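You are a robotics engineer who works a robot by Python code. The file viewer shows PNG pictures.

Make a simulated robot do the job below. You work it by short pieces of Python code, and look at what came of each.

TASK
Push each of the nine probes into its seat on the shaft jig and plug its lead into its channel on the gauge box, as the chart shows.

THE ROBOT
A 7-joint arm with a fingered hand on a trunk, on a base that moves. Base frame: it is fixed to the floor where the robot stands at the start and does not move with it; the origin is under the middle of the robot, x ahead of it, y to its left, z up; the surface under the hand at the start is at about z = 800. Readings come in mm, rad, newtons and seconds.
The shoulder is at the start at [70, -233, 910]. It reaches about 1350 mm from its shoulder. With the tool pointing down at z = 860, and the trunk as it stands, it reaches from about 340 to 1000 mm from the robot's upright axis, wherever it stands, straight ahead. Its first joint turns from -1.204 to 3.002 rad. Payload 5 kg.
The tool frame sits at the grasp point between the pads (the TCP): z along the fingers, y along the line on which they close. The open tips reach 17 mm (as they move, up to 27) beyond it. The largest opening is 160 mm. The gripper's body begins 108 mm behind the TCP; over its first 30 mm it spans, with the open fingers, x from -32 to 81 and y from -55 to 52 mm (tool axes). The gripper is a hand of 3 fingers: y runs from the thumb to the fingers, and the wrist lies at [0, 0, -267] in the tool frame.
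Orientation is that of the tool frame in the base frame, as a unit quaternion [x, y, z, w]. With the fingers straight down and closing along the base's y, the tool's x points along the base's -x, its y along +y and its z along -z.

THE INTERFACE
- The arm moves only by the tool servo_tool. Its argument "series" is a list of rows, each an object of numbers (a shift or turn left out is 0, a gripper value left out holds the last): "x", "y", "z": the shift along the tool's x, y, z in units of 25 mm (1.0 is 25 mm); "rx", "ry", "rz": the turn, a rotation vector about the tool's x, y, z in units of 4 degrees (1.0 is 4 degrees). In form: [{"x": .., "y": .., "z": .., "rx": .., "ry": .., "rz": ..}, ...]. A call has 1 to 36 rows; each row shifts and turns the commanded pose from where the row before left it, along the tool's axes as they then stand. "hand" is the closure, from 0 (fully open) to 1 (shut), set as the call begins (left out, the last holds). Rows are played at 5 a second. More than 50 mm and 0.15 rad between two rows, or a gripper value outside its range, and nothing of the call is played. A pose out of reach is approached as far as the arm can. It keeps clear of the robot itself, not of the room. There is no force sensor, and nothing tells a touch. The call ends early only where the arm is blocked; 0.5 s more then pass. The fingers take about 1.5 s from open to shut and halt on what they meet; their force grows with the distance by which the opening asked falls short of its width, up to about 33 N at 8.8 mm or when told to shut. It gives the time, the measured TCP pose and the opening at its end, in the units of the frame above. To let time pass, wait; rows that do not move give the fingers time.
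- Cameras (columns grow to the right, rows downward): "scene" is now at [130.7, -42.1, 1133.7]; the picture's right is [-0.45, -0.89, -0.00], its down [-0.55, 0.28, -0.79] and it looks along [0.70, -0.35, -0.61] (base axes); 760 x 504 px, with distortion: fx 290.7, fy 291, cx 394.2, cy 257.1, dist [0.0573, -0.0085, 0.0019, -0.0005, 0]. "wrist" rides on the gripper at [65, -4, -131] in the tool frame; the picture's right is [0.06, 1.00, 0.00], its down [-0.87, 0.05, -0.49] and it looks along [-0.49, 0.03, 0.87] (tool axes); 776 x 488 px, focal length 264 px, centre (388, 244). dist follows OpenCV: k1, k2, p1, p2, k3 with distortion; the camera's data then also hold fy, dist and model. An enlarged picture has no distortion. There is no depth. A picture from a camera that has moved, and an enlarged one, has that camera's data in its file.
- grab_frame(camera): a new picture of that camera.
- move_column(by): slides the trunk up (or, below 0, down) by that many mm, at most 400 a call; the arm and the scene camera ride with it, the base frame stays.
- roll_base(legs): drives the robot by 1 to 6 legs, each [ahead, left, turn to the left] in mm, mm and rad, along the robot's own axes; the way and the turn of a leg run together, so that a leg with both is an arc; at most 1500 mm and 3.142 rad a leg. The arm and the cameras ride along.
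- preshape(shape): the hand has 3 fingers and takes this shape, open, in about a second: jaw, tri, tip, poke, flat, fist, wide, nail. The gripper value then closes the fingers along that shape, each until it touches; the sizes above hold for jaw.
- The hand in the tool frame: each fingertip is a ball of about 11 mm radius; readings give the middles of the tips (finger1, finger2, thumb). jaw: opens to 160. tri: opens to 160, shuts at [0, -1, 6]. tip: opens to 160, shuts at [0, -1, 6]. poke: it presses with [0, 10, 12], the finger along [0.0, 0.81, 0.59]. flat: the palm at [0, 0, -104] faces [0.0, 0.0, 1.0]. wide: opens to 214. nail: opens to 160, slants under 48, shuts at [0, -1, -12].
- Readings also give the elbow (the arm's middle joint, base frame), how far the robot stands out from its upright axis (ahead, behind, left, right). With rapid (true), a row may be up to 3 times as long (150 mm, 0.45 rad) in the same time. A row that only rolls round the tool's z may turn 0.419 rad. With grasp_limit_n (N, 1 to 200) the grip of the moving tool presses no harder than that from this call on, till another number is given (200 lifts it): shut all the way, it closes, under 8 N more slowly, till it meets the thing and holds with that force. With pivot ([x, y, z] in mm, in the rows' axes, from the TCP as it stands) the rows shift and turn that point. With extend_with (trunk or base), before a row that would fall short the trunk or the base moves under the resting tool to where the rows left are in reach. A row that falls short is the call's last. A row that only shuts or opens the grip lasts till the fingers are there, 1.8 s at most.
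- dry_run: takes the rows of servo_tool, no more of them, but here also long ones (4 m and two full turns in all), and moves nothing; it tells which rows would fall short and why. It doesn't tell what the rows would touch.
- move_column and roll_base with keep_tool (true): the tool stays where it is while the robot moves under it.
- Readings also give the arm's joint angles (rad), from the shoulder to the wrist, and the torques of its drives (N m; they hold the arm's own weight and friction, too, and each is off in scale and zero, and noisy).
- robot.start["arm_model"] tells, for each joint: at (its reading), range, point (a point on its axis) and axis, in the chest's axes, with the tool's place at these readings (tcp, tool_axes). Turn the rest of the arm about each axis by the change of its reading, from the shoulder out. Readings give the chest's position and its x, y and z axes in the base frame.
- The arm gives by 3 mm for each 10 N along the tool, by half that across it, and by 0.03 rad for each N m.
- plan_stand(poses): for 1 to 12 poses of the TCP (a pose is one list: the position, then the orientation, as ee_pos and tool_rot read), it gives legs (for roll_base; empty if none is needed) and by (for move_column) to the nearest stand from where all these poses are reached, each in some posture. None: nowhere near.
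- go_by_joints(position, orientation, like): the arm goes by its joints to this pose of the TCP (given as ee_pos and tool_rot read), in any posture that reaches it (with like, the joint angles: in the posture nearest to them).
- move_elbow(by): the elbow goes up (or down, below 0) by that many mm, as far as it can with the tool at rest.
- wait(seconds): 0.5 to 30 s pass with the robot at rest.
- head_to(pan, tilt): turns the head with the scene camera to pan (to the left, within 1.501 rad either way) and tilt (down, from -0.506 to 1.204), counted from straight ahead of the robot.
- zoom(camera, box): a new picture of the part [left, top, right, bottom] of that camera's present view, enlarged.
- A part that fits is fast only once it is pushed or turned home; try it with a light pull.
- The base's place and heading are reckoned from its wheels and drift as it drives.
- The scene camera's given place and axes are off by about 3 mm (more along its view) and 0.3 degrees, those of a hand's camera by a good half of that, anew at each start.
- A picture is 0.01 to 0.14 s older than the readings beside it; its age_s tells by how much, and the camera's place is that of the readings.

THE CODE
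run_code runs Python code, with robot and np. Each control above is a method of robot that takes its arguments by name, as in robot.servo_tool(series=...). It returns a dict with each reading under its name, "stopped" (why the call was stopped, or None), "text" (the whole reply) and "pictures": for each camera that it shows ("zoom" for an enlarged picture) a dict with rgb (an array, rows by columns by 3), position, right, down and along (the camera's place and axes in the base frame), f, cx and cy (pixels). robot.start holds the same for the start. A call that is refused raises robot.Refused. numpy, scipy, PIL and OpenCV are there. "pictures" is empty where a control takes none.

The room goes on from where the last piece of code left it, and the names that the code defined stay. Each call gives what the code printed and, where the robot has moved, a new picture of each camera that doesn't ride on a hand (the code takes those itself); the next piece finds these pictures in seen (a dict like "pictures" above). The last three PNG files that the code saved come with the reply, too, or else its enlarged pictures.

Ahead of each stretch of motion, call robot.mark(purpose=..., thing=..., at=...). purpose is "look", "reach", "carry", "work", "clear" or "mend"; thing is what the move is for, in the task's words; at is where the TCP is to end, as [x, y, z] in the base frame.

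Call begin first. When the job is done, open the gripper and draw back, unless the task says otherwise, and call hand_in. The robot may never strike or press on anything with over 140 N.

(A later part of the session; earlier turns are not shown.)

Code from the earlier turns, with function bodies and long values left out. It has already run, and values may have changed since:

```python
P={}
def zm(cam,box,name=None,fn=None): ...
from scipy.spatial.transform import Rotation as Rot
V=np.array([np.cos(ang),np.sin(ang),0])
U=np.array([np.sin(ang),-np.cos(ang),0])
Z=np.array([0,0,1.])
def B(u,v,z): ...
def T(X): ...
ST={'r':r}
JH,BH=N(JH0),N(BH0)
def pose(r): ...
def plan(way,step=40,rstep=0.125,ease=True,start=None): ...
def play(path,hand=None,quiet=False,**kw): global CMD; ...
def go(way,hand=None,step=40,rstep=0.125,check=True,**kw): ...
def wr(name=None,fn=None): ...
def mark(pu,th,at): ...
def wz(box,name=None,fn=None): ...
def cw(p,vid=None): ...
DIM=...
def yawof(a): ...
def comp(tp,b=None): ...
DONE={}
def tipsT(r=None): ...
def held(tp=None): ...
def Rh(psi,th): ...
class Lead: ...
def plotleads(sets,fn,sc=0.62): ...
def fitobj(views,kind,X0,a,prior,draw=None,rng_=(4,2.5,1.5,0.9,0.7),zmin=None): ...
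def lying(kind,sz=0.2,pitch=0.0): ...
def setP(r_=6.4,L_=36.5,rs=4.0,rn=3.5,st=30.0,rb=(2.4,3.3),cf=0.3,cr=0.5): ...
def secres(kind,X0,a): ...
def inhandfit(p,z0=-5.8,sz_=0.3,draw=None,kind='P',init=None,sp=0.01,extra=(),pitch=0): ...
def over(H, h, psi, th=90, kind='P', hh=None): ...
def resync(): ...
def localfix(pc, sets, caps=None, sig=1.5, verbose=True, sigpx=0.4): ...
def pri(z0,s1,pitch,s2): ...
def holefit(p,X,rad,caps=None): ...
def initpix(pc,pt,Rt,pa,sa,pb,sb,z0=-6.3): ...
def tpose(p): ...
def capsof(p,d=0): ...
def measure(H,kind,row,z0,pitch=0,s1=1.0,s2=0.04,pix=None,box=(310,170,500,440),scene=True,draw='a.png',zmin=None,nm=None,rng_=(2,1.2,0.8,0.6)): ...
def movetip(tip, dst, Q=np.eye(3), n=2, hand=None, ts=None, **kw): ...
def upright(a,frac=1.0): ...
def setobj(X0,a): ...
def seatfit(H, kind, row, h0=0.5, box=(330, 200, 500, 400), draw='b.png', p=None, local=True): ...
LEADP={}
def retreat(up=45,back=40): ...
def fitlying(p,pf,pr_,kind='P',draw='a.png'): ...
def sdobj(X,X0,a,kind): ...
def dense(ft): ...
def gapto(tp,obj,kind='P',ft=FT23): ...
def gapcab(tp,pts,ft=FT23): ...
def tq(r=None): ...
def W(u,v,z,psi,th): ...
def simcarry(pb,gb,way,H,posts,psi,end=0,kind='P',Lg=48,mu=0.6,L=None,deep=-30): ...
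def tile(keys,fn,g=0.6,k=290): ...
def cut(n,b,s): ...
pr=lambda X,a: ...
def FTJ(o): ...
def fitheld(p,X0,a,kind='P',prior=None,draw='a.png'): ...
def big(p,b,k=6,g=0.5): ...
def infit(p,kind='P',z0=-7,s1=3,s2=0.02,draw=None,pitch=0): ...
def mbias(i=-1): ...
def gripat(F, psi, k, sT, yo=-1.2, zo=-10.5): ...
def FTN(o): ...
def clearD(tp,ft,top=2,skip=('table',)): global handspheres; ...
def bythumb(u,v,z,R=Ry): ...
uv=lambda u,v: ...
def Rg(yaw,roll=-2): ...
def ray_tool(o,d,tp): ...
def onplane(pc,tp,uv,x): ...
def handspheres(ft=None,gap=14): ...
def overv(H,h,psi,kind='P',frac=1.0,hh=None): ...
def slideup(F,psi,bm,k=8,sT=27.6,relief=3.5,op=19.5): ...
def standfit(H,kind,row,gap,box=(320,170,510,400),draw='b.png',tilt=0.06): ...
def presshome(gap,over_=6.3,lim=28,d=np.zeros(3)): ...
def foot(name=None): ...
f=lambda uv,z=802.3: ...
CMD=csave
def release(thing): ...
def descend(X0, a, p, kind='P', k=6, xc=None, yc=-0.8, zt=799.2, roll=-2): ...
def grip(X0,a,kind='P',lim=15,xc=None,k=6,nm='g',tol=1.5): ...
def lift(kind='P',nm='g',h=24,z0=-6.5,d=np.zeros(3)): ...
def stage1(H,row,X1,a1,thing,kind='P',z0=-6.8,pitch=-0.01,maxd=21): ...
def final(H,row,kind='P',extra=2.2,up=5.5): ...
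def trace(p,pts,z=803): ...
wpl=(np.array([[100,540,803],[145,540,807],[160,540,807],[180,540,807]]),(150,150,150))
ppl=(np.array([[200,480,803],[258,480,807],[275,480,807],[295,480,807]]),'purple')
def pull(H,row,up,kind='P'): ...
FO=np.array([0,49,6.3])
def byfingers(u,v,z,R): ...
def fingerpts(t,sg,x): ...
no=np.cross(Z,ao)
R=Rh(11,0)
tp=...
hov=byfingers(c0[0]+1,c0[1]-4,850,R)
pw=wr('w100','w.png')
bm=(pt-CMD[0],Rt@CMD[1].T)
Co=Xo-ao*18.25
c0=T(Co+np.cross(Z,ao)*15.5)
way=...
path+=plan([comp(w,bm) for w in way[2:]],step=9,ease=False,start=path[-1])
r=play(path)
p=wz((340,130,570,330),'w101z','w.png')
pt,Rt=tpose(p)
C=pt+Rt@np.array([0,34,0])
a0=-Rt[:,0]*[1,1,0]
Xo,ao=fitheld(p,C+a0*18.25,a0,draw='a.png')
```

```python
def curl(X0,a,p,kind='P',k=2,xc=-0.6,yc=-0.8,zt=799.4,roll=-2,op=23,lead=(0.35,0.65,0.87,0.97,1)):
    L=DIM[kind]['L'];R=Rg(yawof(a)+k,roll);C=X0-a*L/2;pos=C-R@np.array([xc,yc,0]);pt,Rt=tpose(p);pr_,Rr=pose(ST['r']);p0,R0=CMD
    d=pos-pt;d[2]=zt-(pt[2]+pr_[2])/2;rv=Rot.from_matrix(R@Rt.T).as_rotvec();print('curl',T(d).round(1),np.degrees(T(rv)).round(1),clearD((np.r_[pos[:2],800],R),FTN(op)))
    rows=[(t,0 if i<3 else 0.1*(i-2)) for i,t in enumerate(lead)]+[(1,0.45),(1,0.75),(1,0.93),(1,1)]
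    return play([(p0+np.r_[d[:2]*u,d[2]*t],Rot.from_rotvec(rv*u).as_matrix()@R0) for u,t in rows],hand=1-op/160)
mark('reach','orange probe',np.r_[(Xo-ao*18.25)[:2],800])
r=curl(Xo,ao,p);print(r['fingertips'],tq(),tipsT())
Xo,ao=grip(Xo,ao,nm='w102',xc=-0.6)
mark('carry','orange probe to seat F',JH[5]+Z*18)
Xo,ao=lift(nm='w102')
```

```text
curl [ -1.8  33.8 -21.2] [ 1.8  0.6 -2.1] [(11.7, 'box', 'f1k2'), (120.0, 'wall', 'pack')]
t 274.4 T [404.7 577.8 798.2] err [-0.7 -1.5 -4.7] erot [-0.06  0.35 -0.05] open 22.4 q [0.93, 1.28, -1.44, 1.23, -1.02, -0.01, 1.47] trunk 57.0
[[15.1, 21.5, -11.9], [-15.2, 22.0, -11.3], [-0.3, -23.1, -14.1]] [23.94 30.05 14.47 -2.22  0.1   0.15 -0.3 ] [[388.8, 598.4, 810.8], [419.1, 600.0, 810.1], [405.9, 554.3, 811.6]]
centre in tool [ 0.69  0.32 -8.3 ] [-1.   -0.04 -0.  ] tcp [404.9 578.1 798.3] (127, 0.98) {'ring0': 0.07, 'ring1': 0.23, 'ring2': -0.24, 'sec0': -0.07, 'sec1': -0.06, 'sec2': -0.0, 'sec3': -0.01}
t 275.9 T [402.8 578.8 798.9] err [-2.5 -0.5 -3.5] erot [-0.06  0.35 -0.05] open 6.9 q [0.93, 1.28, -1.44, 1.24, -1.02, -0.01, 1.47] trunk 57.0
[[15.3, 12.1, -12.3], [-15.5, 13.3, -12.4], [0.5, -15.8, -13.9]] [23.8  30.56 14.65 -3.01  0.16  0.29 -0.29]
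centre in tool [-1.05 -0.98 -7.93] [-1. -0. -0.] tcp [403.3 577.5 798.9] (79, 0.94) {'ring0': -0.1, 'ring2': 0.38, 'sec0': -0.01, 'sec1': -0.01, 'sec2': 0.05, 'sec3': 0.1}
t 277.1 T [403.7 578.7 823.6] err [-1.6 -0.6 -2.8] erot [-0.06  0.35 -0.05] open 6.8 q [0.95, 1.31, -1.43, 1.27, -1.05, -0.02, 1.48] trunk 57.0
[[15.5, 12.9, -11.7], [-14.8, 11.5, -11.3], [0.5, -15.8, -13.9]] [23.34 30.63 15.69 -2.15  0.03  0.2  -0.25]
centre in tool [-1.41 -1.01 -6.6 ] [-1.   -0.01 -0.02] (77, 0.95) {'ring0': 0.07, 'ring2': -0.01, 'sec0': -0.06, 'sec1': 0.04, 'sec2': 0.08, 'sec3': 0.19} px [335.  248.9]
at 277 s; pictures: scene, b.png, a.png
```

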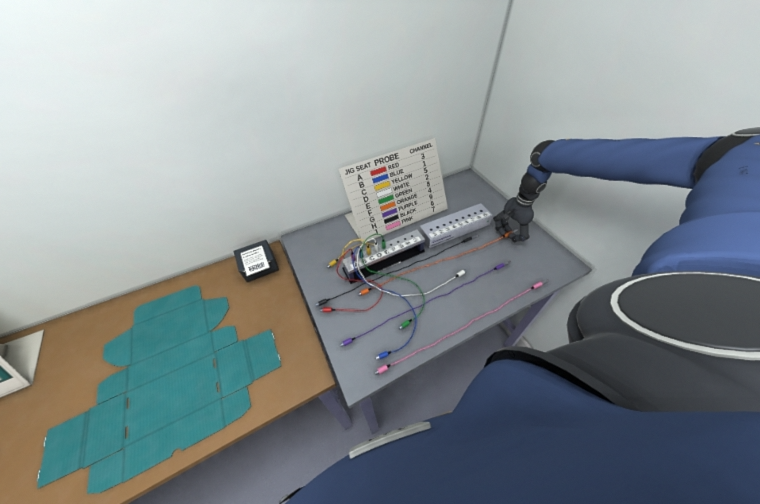

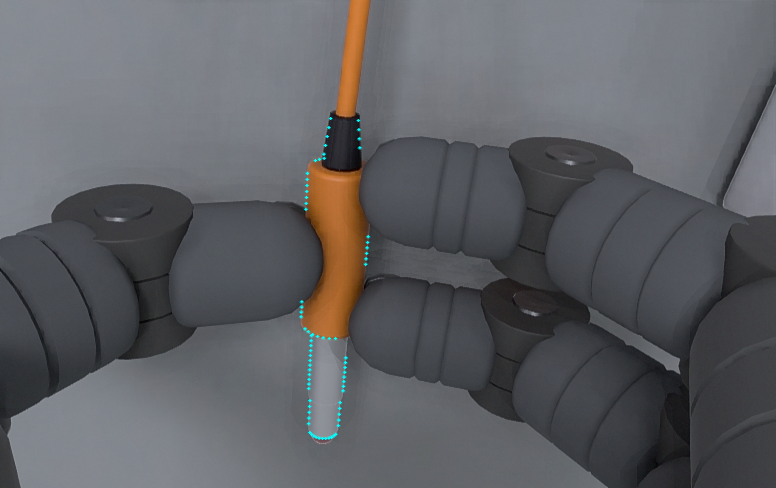

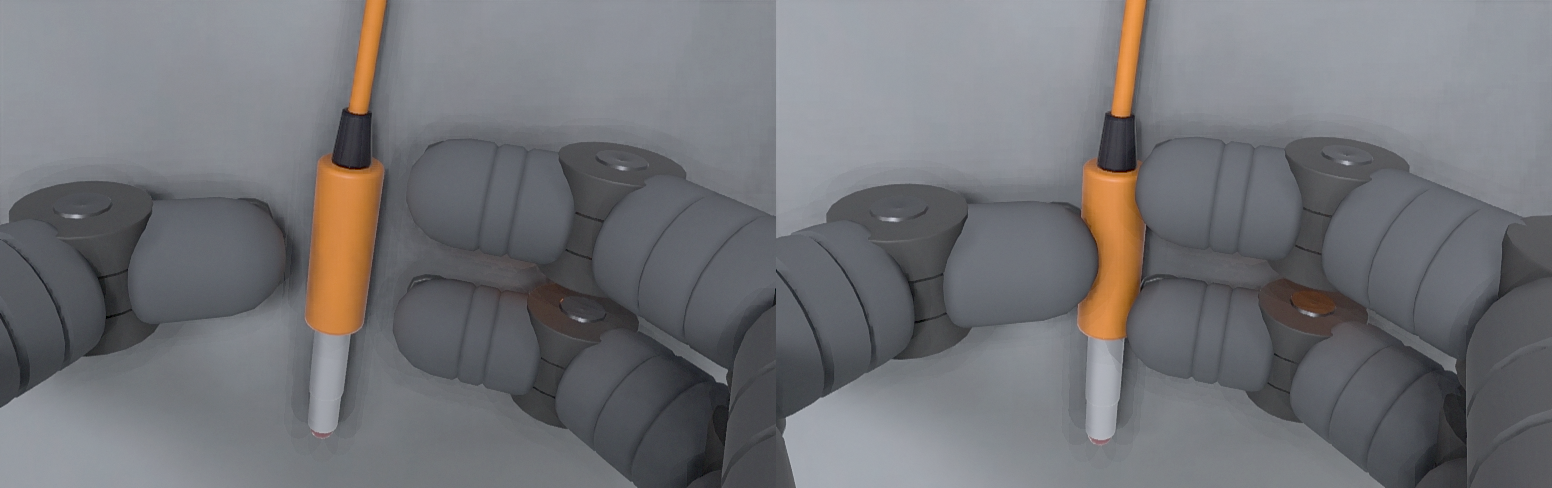

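```python
ftg=ST['r']['fingertips'];H=JH[5];posts=[T(JH[i]) for i in range(5)]
fin=[overv(H,42,-46),overv(H,10,-46)]
X0_,a_=held();pb=T(X0_-a_*46.5);sets=[]
var={'a':[W(340,575,930,0,3),W(130,560,1030,-12,10),W(-45,590,1030,-28,25),W(-112,677,995,-40,60)]+fin,
     'b':[W(340,570,930,0,3),W(140,510,1020,-12,10),W(-50,540,1010,-28,25),W(-112,665,990,-40,60)]+fin}
for k,way in var.items():
  for Lg in(44,54):
    L,X1=simcarry(pb,(pb[0]-557,628,807),way,H,posts,-46,Lg=Lg);sets.append([wpl,ppl,(X1,(250,210,160)),(L.X,'orange')]);print(L.X[-2].round())
  print(len(plan(way)),min(clearD(tp,ftg)[0] for tp in plan(way)))
plotleads(sets,'a.png')
```

```text
[-172.  627.  806.]
[-172.  628.  806.]
26 (17.6, 'E', 'thtip')
[-172.  627.  806.]
[-172.  628.  806.]
26 (17.6, 'E', 'thtip')
at 277 s; pictures: a.png
```

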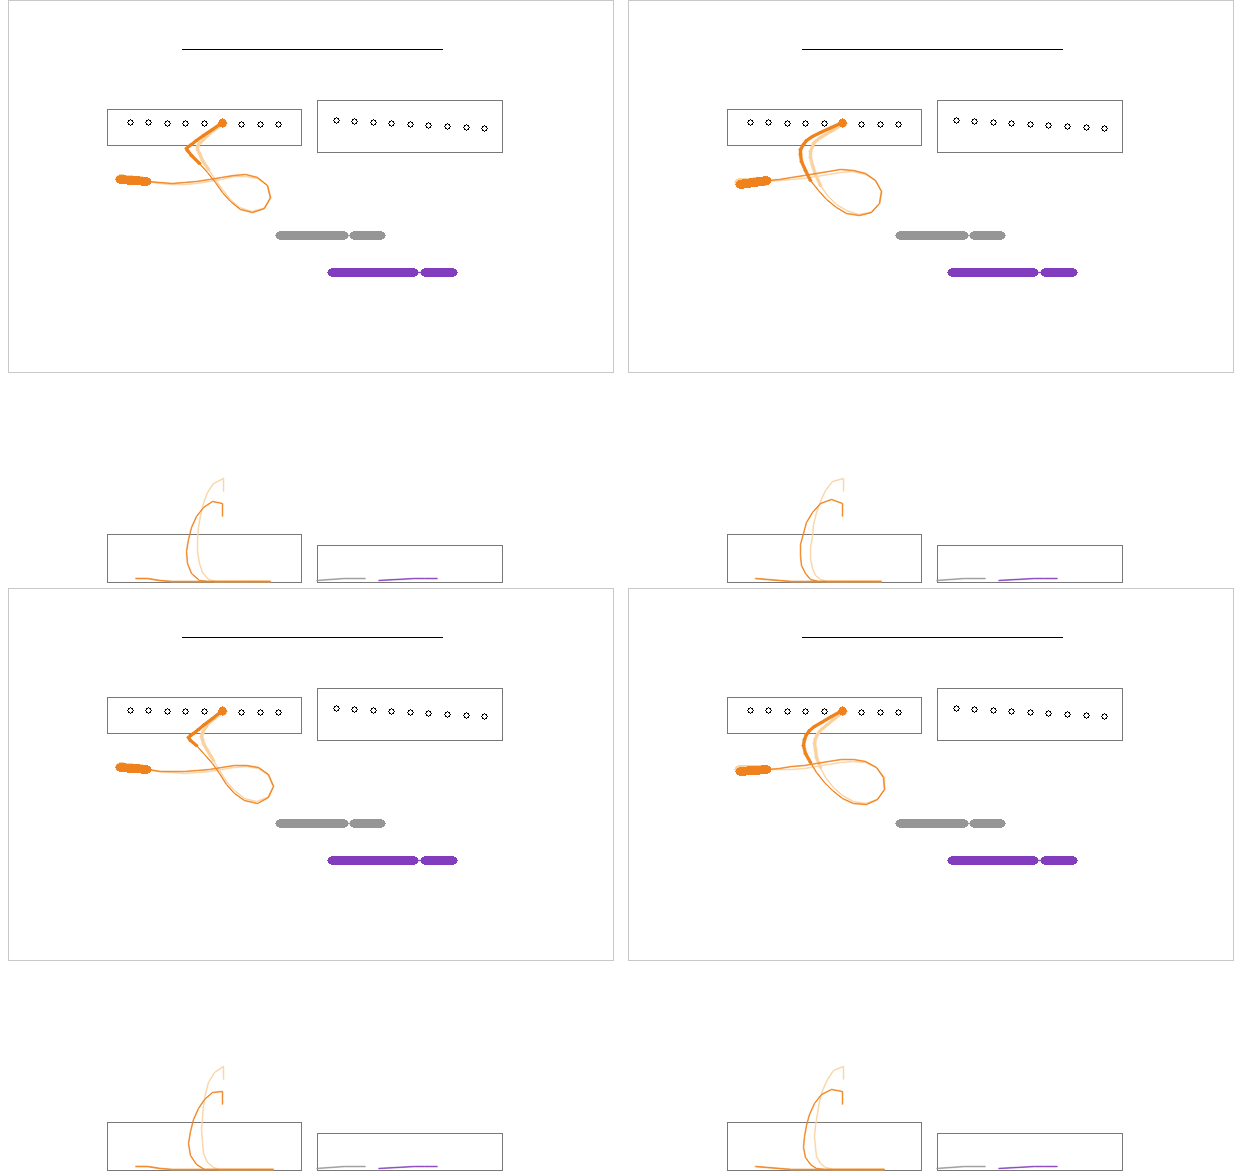

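```python
r=go(var['a'][0:]);print(r['fingertips'])
p=wr('w103f','w.png');p=zm('scene',[310,225,490,385],'s103','s.png')
if r['opening']>2:
    X1,a1=measure(H,'P',JH[5:9],-6.2,nm='w103',pitch=-0.02)
```

```text
t 282.7 T [-53.9 728.6 938.8] err [ 0.2  2.9 -2.1] erot [-0.14  0.59 -0.34] open 6.0 q [0.44, 1.12, -1.27, 1.58, 0.56, 0.52, 2.67] trunk 57.0
[[14.1, 11.8, -12.2], [-14.8, 11.5, -11.3], [0.5, -15.8, -13.9]]
holes 3 cam shift [-1.24  0.67 -0.6 ] res px 0.19 rad [4.65 4.5  4.41]
holes 2 cam shift [-0.01  0.07  0.01] res px 0.11 rad [4.16 4.21]
(76, 0.91) tool [-19.01  -1.02  -7.36] [-1.   -0.01 -0.05] tip-hole [-0.4   0.68  9.4 ] axis [ 0.01 -0.02 -1.  ] {'ring0': -0.01, 'ring2': 0.13, 'sec0': -0.12, 'sec1': -0.17, 'sec2': -0.1, 'sec3': 0.13}
(124, 0.9) tool [-18.66  -1.01  -7.85] [-1.   -0.01 -0.04] tip-hole [-0.38  0.66  9.73] axis [ 0.   -0.01 -1.  ] {'ring0': -0.07, 'ring2': 0.34, 'sec0': -0.15, 'sec1': -0.11, 'sec2': -0.1, 'sec3': 0.11}
at 283 s; pictures: scene, w.png, s.png, a.png
```

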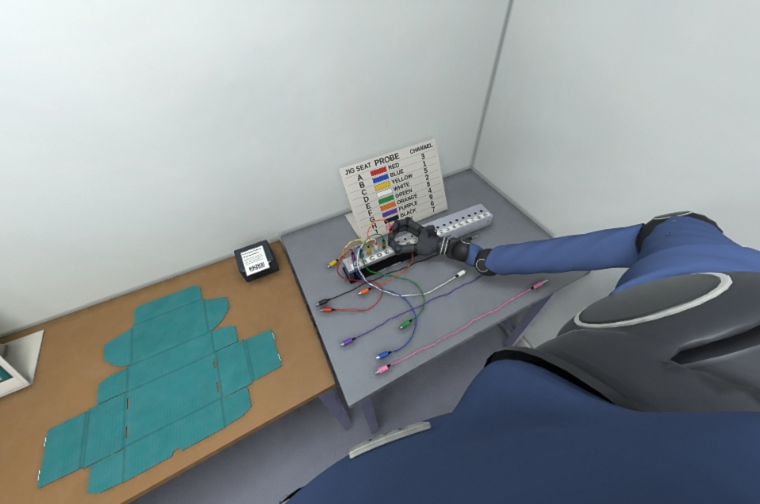

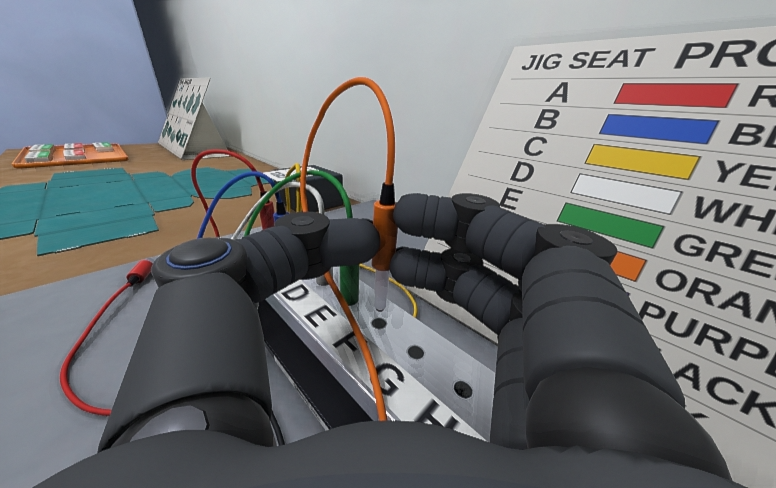

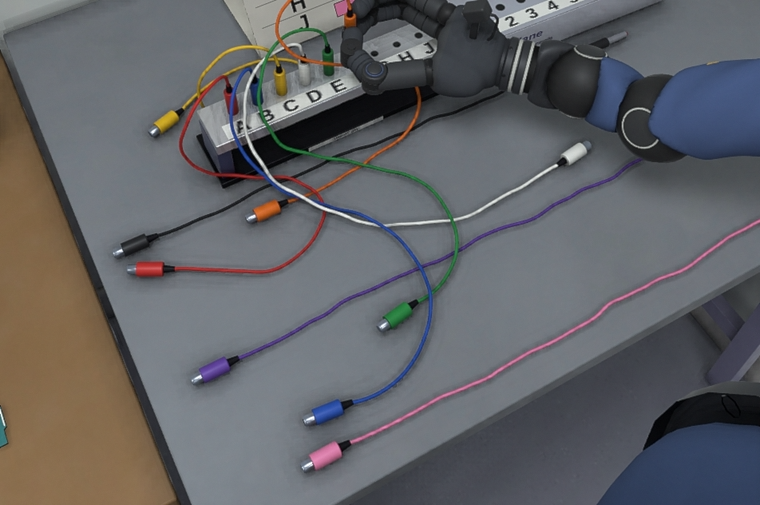

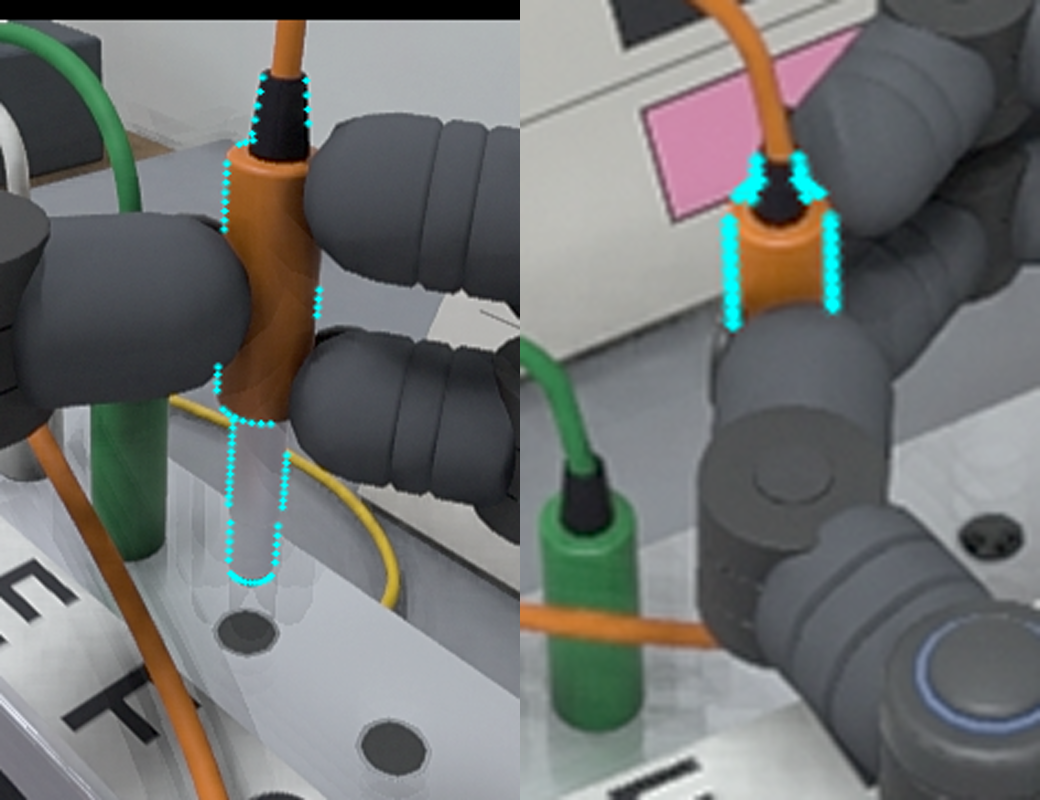

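```python
row=JH[6:9]
X1,bm=stage1(H,row,X1,a1,'push orange probe into seat F',z0=-6.8,pitch=-0.04)
assert X1[2]-H[2]<18.5
r=slideup(H+Z*(X1[2]-H[2]),-46,bm,sT=28)
X1,a1=standfit(H,'P',row,X1[2]-H[2])
```

```text
t 283.6 T [-53.5 726.9 931.7] err [ 0.2  2.1 -1.8] erot [-0.22  0.16 -0.17] open 4.8 q [0.43, 1.11, -1.27, 1.57, 0.57, 0.52, 2.66] trunk 57.0
holes 2 cam shift [-1.91  1.26 -0.08] res px 0.14 rad [4.47 4.37]
holes 2 cam shift [-0.02  0.12  0.03] res px 0.17 rad [4.03 4.11]
(74, 0.95) tool [-18.49  -1.3   -7.02] [-1.   -0.02 -0.03] tip-hole [-0.18 -1.01  3.08] axis [-0.01 -0.01 -1.  ] {'ring0': 0.03, 'ring2': -0.04, 'sec0': -0.14, 'sec1': -0.25, 'sec2': -0.06, 'sec3': 0.02}
(123, 0.91) tool [-18.56  -1.3   -6.93] [-1.   -0.02 -0.03] tip-hole [-0.17 -1.02  3.01] axis [-0.01 -0.01 -1.  ] {'ring0': 0.04, 'ring2': -0.09, 'sec0': -0.13, 'sec1': -0.24, 'sec2': -0.06, 'sec3': 0.03}
depth 19.5 [21.29 33.37 14.74  5.23  3.31  1.03 -0.19]
t 285.1 T [-54.1 727.7 911.1] err [-0.6  2.   1.6] erot [-0.03  0.47 -0.17] open 3.4 q [0.43, 1.08, -1.29, 1.52, 0.59, 0.55, 2.67] trunk 57.0
[18.21 30.37 11.16  3.18  1.34  0.11 -0.22] [[14.9, 11.1, -11.2], [-14.5, 11.1, -11.5], [0.3, -14.9, -13.3]]
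holes 2 cam shift [-1.06  0.05 -0.14] res px 0.09 rad [4.46 4.46]
gap [ 0.02  0.03 15.14] [-0. -0. -1.] (35, 0.89) {'ring0': -0.0, 'sec0': -0.16, 'sec1': 0.14}
slide [-3.1  2.6 12.8] [(5.7, 'E', 'thtip'), (20.1, 'jig', 'f2tip')]
t 286.3 T [-56.7 729.8 921.2] err [-0.1  1.4 -1.1] erot [-0.08  0.22 -0.03] open 19.5 q [0.47, 1.1, -1.31, 1.56, 0.56, 0.52, 2.52] trunk 57.0
holes 2 cam shift [-0.54  1.37 -0.37] res px 0.29 rad [4.31 4.31]
gap [-0.3   0.08 14.38] axis [ 0.01 -0.01 -1.  ] (147, 0.84) in tool at x=0 [  0.   -0.3 -10.8] sT 29.4 [-0.99 -0.14 -0.02]
at 286 s; pictures: scene, a.png, b.png
```

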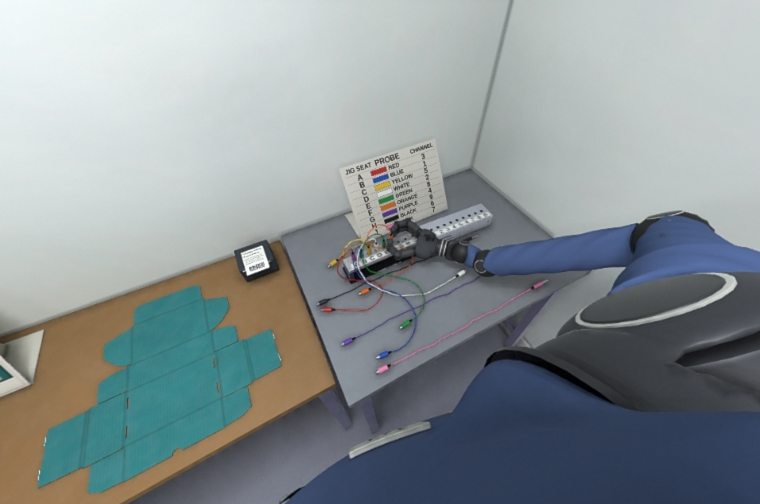

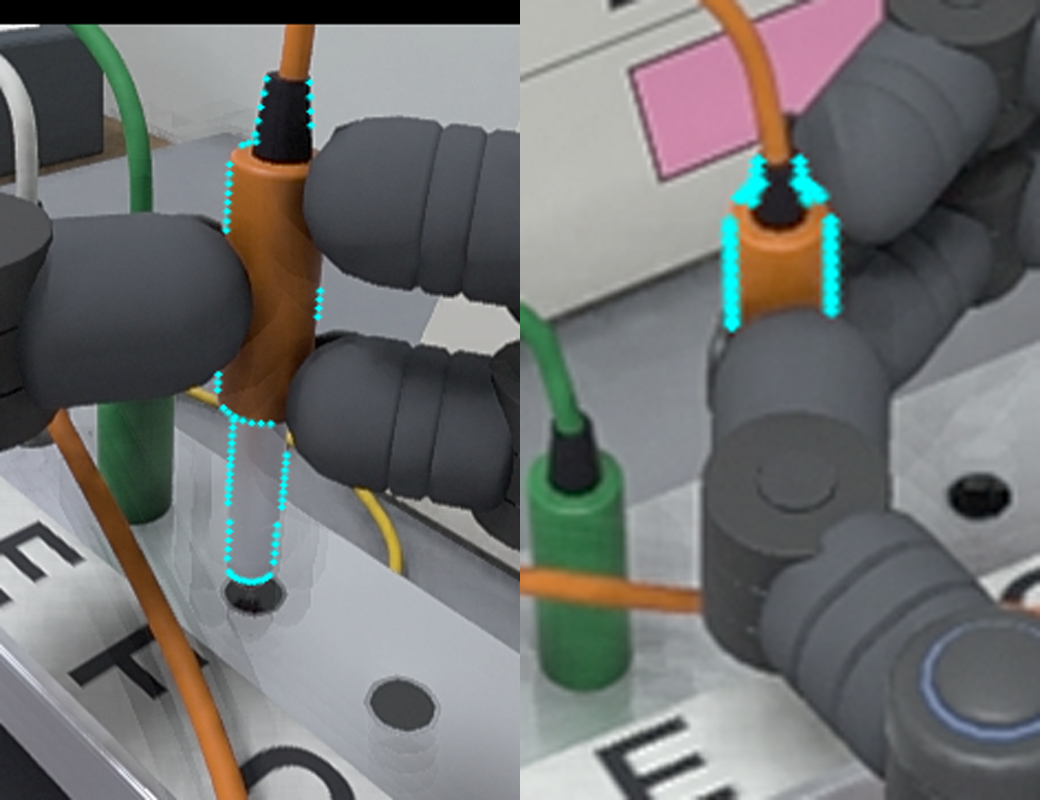

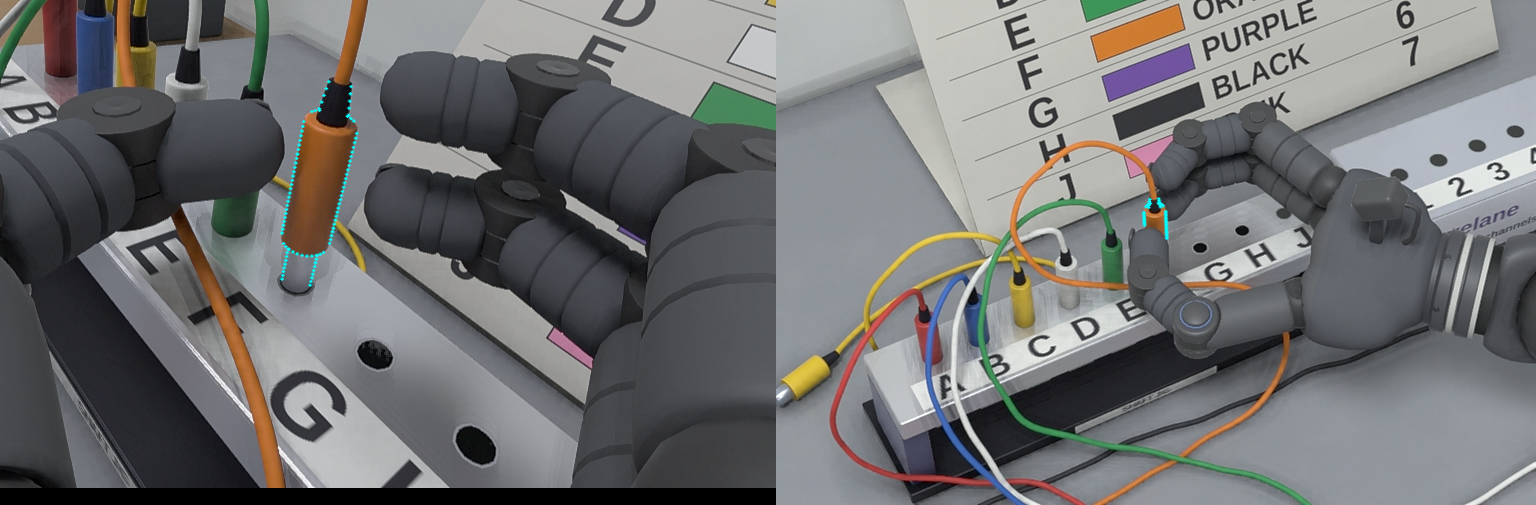

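```python
print(tq());r=presshome(14.4,over_=7.5,lim=200,d=-Z*1.0+CMD[1][:,1]*0.8)
X1,a1=seatfit(H,'P',row,h0=0.0,box=(330,200,500,400));foot('w104b')
```

```text
[21.13 32.53 14.83  5.49  3.3   1.06 -0.26]
t 288.2 T [-58.1 730.  904.4] err [-2.1  1.1  4.8] erot [-0.06  0.33  0.07] open 6.3 q [0.46, 1.08, -1.31, 1.51, 0.56, 0.54, 2.52] trunk 57.0
[13.92 31.07  7.83 -2.67 -0.96 -2.02 -0.38] [[14.7, 12.4, -13.6], [-14.8, 12.3, -13.3], [0.0, -14.7, -13.7]]
holes 2 cam shift [-0.92  0.34  0.68] res px 0.09 rad [4.26 4.38]
gap [ 0.06  0.06 -0.29] [-0.01 -0.   -1.  ] (42, 0.95) {'ring0': -0.02, 'sec0': -0.12}
at 288 s; pictures: scene, b.png, a.png
```

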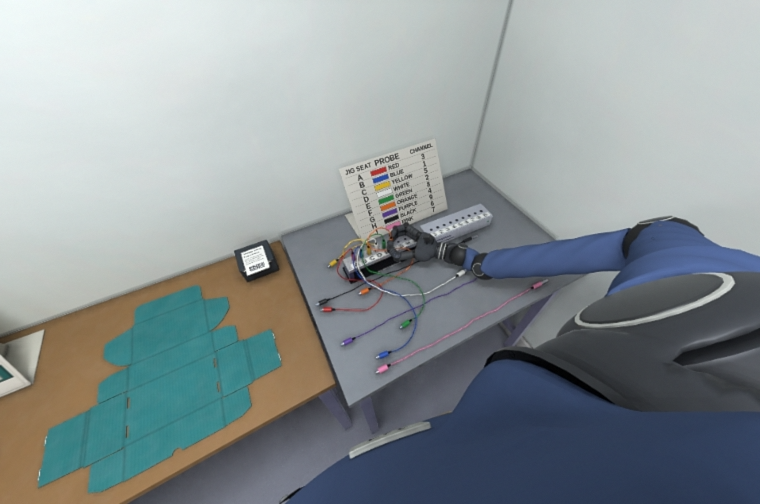

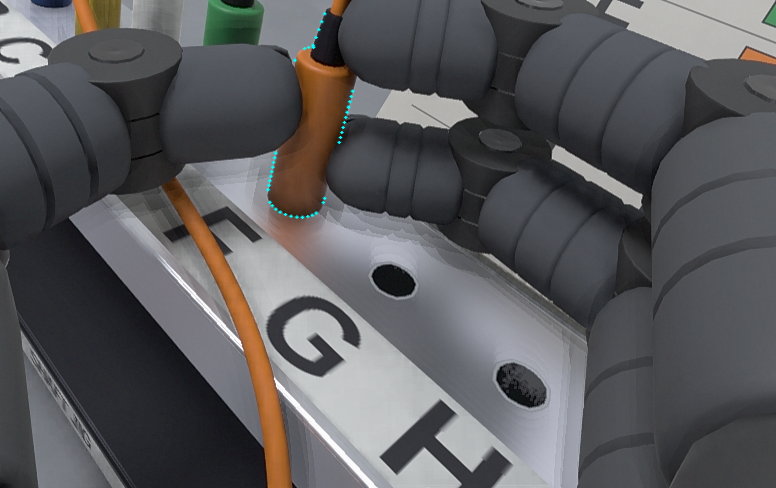

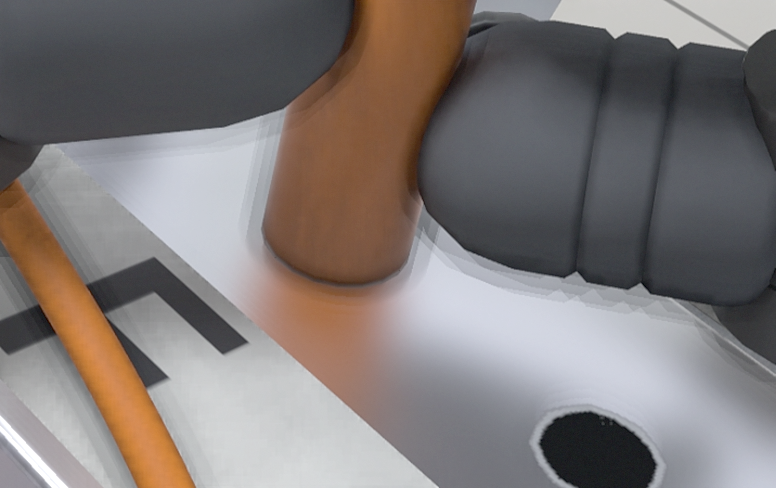

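```python
X1=pull(H,row,7.8);assert X1[2]-H[2]<0.3;DONE['F']=(H.copy(),'P')
r=release('orange probe')
way=[W(30,640,955,-42,72),W(160,550,935,-22,32),W(265,487,875,-4,3),(B(287,479,828),Rg(2))]
path=plan(way);print(len(path),min(clearD(tp,FTN(23))[0] for tp in path))
mark('reach','purple probe',B(286,479,800))
r=go(way);print(r['fingertips'],tq())
p=wz((290,130,520,330),'w105z','w.png')
Xq,aq=fitheld(p,*LEADP['purple'],draw='a.png');print(T(Xq),yawof(aq))
```

```text
t 289.1 T [-56.5 729.8 905.5] err [-0.5  0.9 -1.9] erot [-0.19  0.26 -0.13] open 5.8 q [0.47, 1.08, -1.33, 1.52, 0.57, 0.53, 2.53] trunk 57.0
[24.1  32.94 17.61  5.7   4.62  0.97 -0.36]
holes 2 cam shift [-0.77  0.26  1.36] res px 0.11 rad [4.23 4.35]
gap [ 0.07  0.06 -0.31] [-0.01 -0.01 -1.  ] (51, 0.88) {'ring0': 0.0, 'sec0': -0.12}
t 290.7 T [-29.8 701.7 928.1] err [-1.7  1.3  0.7] erot [-0.07  0.52 -0.1 ] open 23.3 q [0.43, 1.16, -1.31, 1.58, 0.6, 0.55, 2.55] trunk 57.0
18 (30.9, 'jig', 'f2tip')
t 294.8 T [286.2 481.6 825.3] err [-0.8  2.6 -2.7] erot [ 0.1   0.59 -0.23] open 23.3 q [0.78, 1.45, -1.37, 1.71, -0.96, -0.16, 1.72] trunk 57.0
[[15.0, 22.1, -11.9], [-14.2, 22.5, -12.0], [-0.2, -23.9, -13.4]] [15.87 33.94 15.24  0.1   0.27  0.27 -0.26]
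centre in tool [ 1.61  0.35 18.6 ] [-1.   -0.04 -0.01] tcp [284.1 478.8 825.3] (128, 0.99) {'ring0': 0.07, 'ring1': -0.02, 'ring2': -0.07, 'sec0': -0.04, 'sec1': -0.05, 'sec2': -0.06, 'sec3': 0.04}
[300.51 479.6  806.7 ] -0.6315017376250942
at 295 s; pictures: scene, w.png, a.png
```

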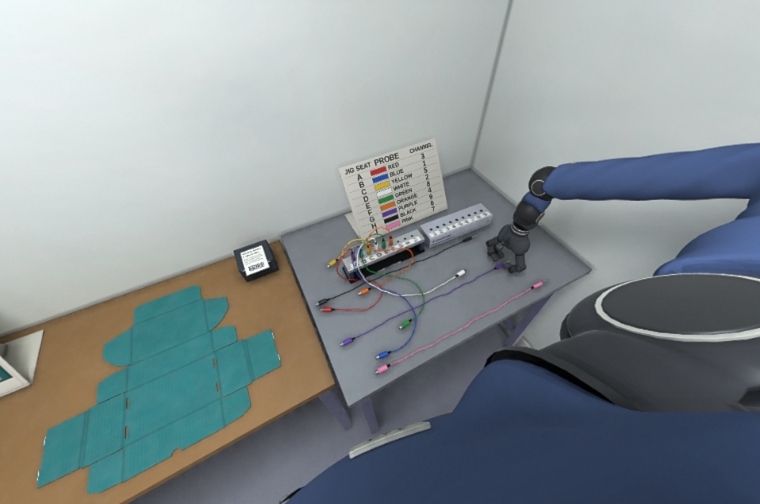

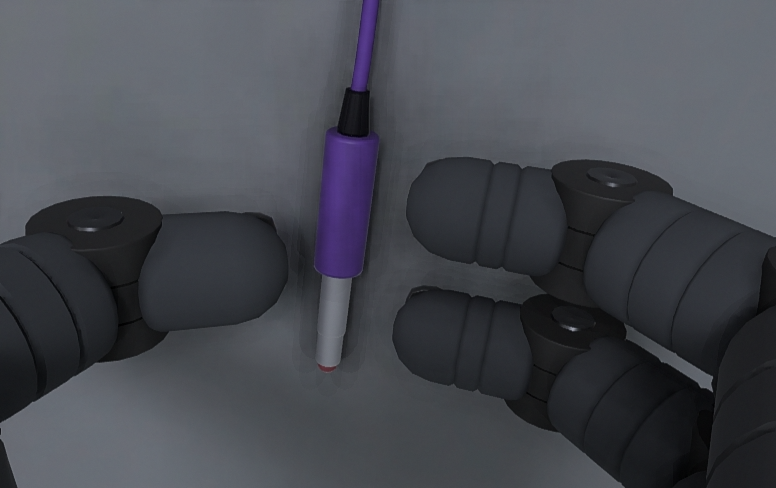

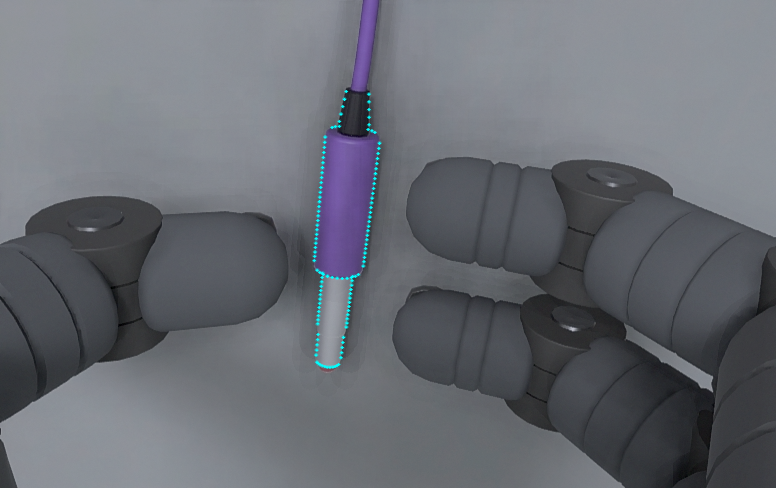

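```python
r=descend(Xq,aq,p,k=2,xc=-0.6,zt=799.3);print(tq(),tipsT())
Xq,aq=grip(Xq,aq,nm='w106',xc=-0.6)
mark('carry','purple probe to seat G',JH[6]+Z*18)
Xq,aq=lift(nm='w106')
p=zm('scene',[310,225,490,385],'s106','s.png')
ftg=ST['r']['fingertips'];H=JH[6];posts=[T(JH[i]) for i in range(6)]
fin=[overv(H,42,-46),overv(H,10,-46)]
X0_,a_=held();pb=T(X0_-a_*46.5);sets=[]
var={'a':[W(230,485,900,0,3),W(80,510,980,-12,12),W(-45,590,1000,-28,30),W(-80,670,990,-40,62)]+fin,
     'b':[W(230,485,900,0,3),W(90,510,970,-14,18),W(-20,590,990,-30,42),W(-55,665,985,-42,72)]+fin}
for k,way in var.items():
  for Lg in(48,60):
    L,X1=simcarry(pb,(pb[0]-559,490,807),way,H,posts,-46,Lg=Lg);sets.append([wpl,(X1,(210,180,240)),(L.X,'purple')]);print(L.X[-2].round())
  print(len(plan(way)),min(clearD(tp,ftg)[0] for tp in plan(way)))
plotleads(sets,'a.png')
```

```text
descend [ -2.4   1.7 -26. ] [-0.  -0.5 -0.5]
t 295.8 T [281.9 480.5 800.2] err [-2.7 -0.2 -1.8] erot [-0.07  0.57 -0.24] open 23.3 q [0.76, 1.42, -1.38, 1.68, -0.94, -0.18, 1.73] trunk 57.0
[16.35 34.54 15.44  0.37  0.2   0.14 -0.22] [[266.4, 501.9, 812.8], [295.6, 502.9, 812.9], [282.6, 456.2, 812.8]]
centre in tool [ 0.2  -0.06 -7.81] [-1.   -0.03 -0.  ] tcp [282.2 479.3 798.8] (126, 0.97) {'ring0': 0.03, 'ring1': 0.34, 'ring2': -0.35, 'sec0': -0.09, 'sec1': -0.08, 'sec2': -0.01, 'sec3': -0.03}
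t 297.6 T [283.4 481.6 799.4] err [-1.2  0.9 -2.1] erot [-0.07  0.57 -0.24] open 6.9 q [0.76, 1.42, -1.38, 1.67, -0.93, -0.18, 1.72] trunk 57.0
[[15.4, 13.4, -12.0], [-14.6, 13.1, -12.3], [-0.2, -15.1, -13.6]] [17.15 33.23 14.98  0.38  0.15  0.27 -0.33]
centre in tool [-0.24 -0.51 -8.06] [-1.    0.01  0.  ] tcp [283.  479.6 798.7] (77, 0.95) {'ring0': 0.25, 'ring2': -0.22, 'sec0': -0.02, 'sec1': -0.04, 'sec2': -0.0, 'sec3': 0.0}
t 298.6 T [281.7 481.4 823.5] err [-2.9  0.7 -2. ] erot [-0.26  0.7  -0.24] open 6.8 q [0.77, 1.44, -1.36, 1.71, -0.97, -0.18, 1.74] trunk 57.0
[[15.4, 13.4, -12.0], [-14.6, 13.1, -12.3], [-0.2, -15.1, -13.6]] [16.89 33.43 15.62  0.16  0.13  0.3  -0.29]
centre in tool [-1.24 -0.5  -6.56] [-1.  0.  0.] (77, 0.97) {'ring0': 0.17, 'ring2': -0.06, 'sec0': -0.13, 'sec1': 0.04, 'sec2': 0.09, 'sec3': 0.16} px [337.5 248.2]
[-298.  490.  806.]
[-300.  489.  806.]
22 (17.1, 'F', 'thtip')
[-297.  490.  806.]
[-300.  490.  806.]
21 (17.1, 'F', 'thtip')
at 299 s; pictures: scene, b.png, s.png, a.png
```

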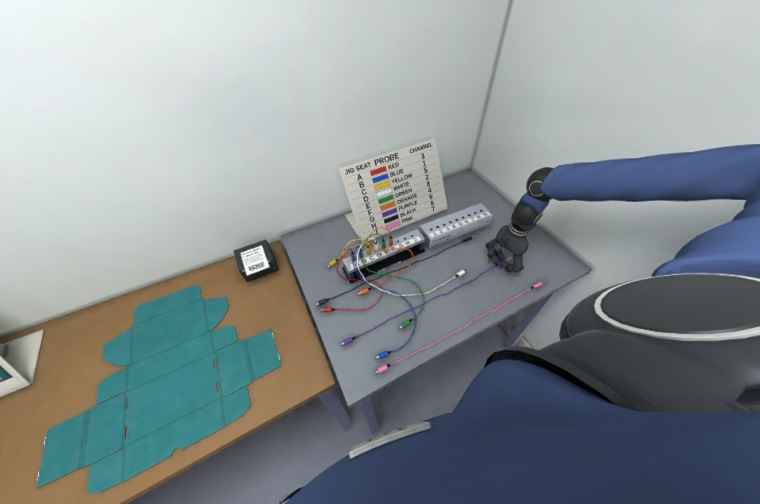

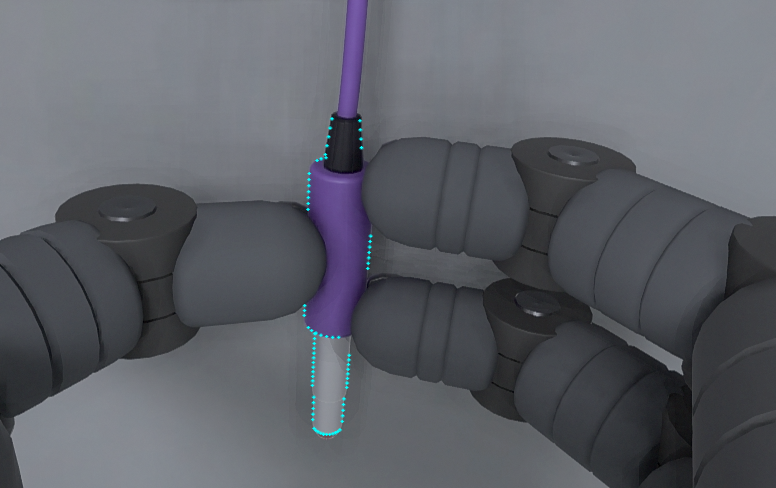

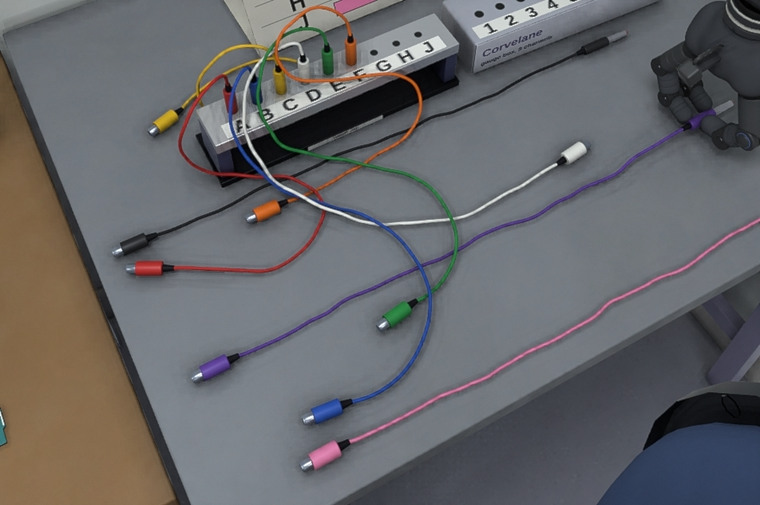

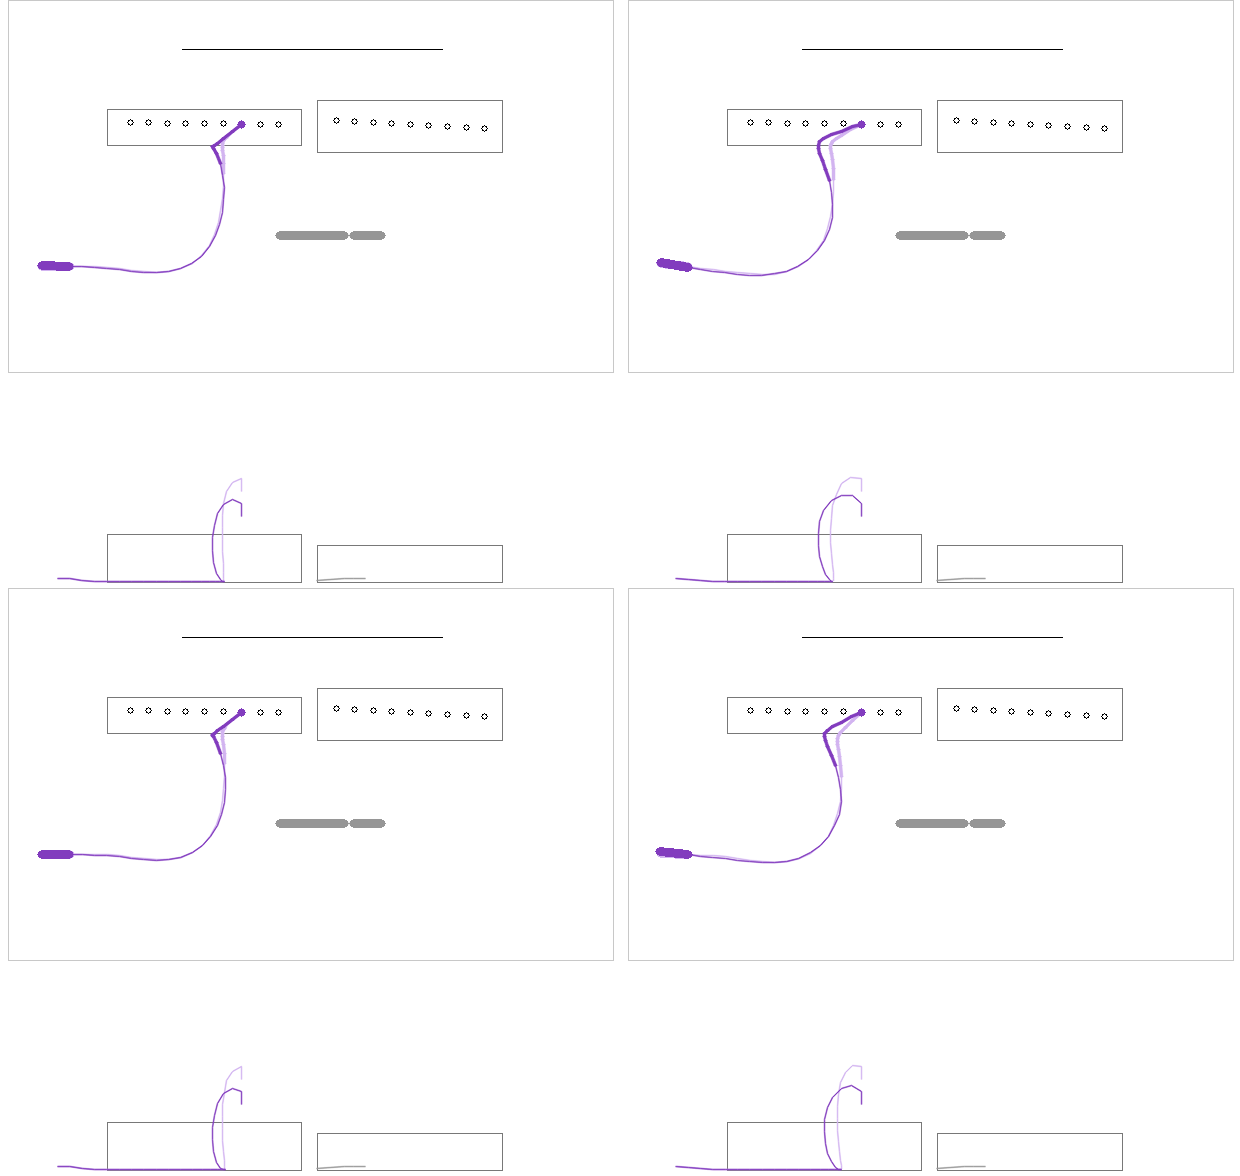

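```python
r=go(var['b']);print(r['fingertips'])
p=wr('w107f','w.png');p=zm('scene',[310,225,490,385],'s107','s.png')
if r['opening']>2:
    X1,a1=measure(H,'P',JH[6:9],-6.6,nm='w107',pitch=-0.01)
```

```text
t 303.4 T [-24.4 726.  941. ] err [0.2 0.9 0.5] erot [-0.18  0.73 -0.19] open 4.9 q [0.43, 1.14, -1.24, 1.56, 0.54, 0.55, 2.7] trunk 57.0
[[14.6, 11.8, -11.9], [-14.4, 11.8, -11.8], [-0.1, -14.9, -12.6]]
holes 3 cam shift [-0.13  0.15  0.31] res px 0.2 rad [4.63 4.48 4.4 ]
holes 2 cam shift [0.   0.08 0.05] res px 0.04 rad [4.19 4.21]
(71, 0.97) tool [-18.71  -0.31  -6.49] [-1.    0.01 -0.01] tip-hole [-1.05 -0.01 10.36] axis [ 0.01 -0.01 -1.  ] {'ring0': -0.16, 'ring2': -0.0, 'sec0': -0.1, 'sec1': 0.09, 'sec2': -0.12, 'sec3': 0.04}
(118, 0.89) tool [-18.83  -0.32  -6.29] [-1.    0.01 -0.01] tip-hole [-1.32  0.24 10.24] axis [ 0. -0. -1.] {'ring0': -0.17, 'ring2': 0.21, 'sec0': -0.1, 'sec1': 0.09, 'sec2': -0.12, 'sec3': 0.07}
at 304 s; pictures: scene, w.png, s.png, a.png
```

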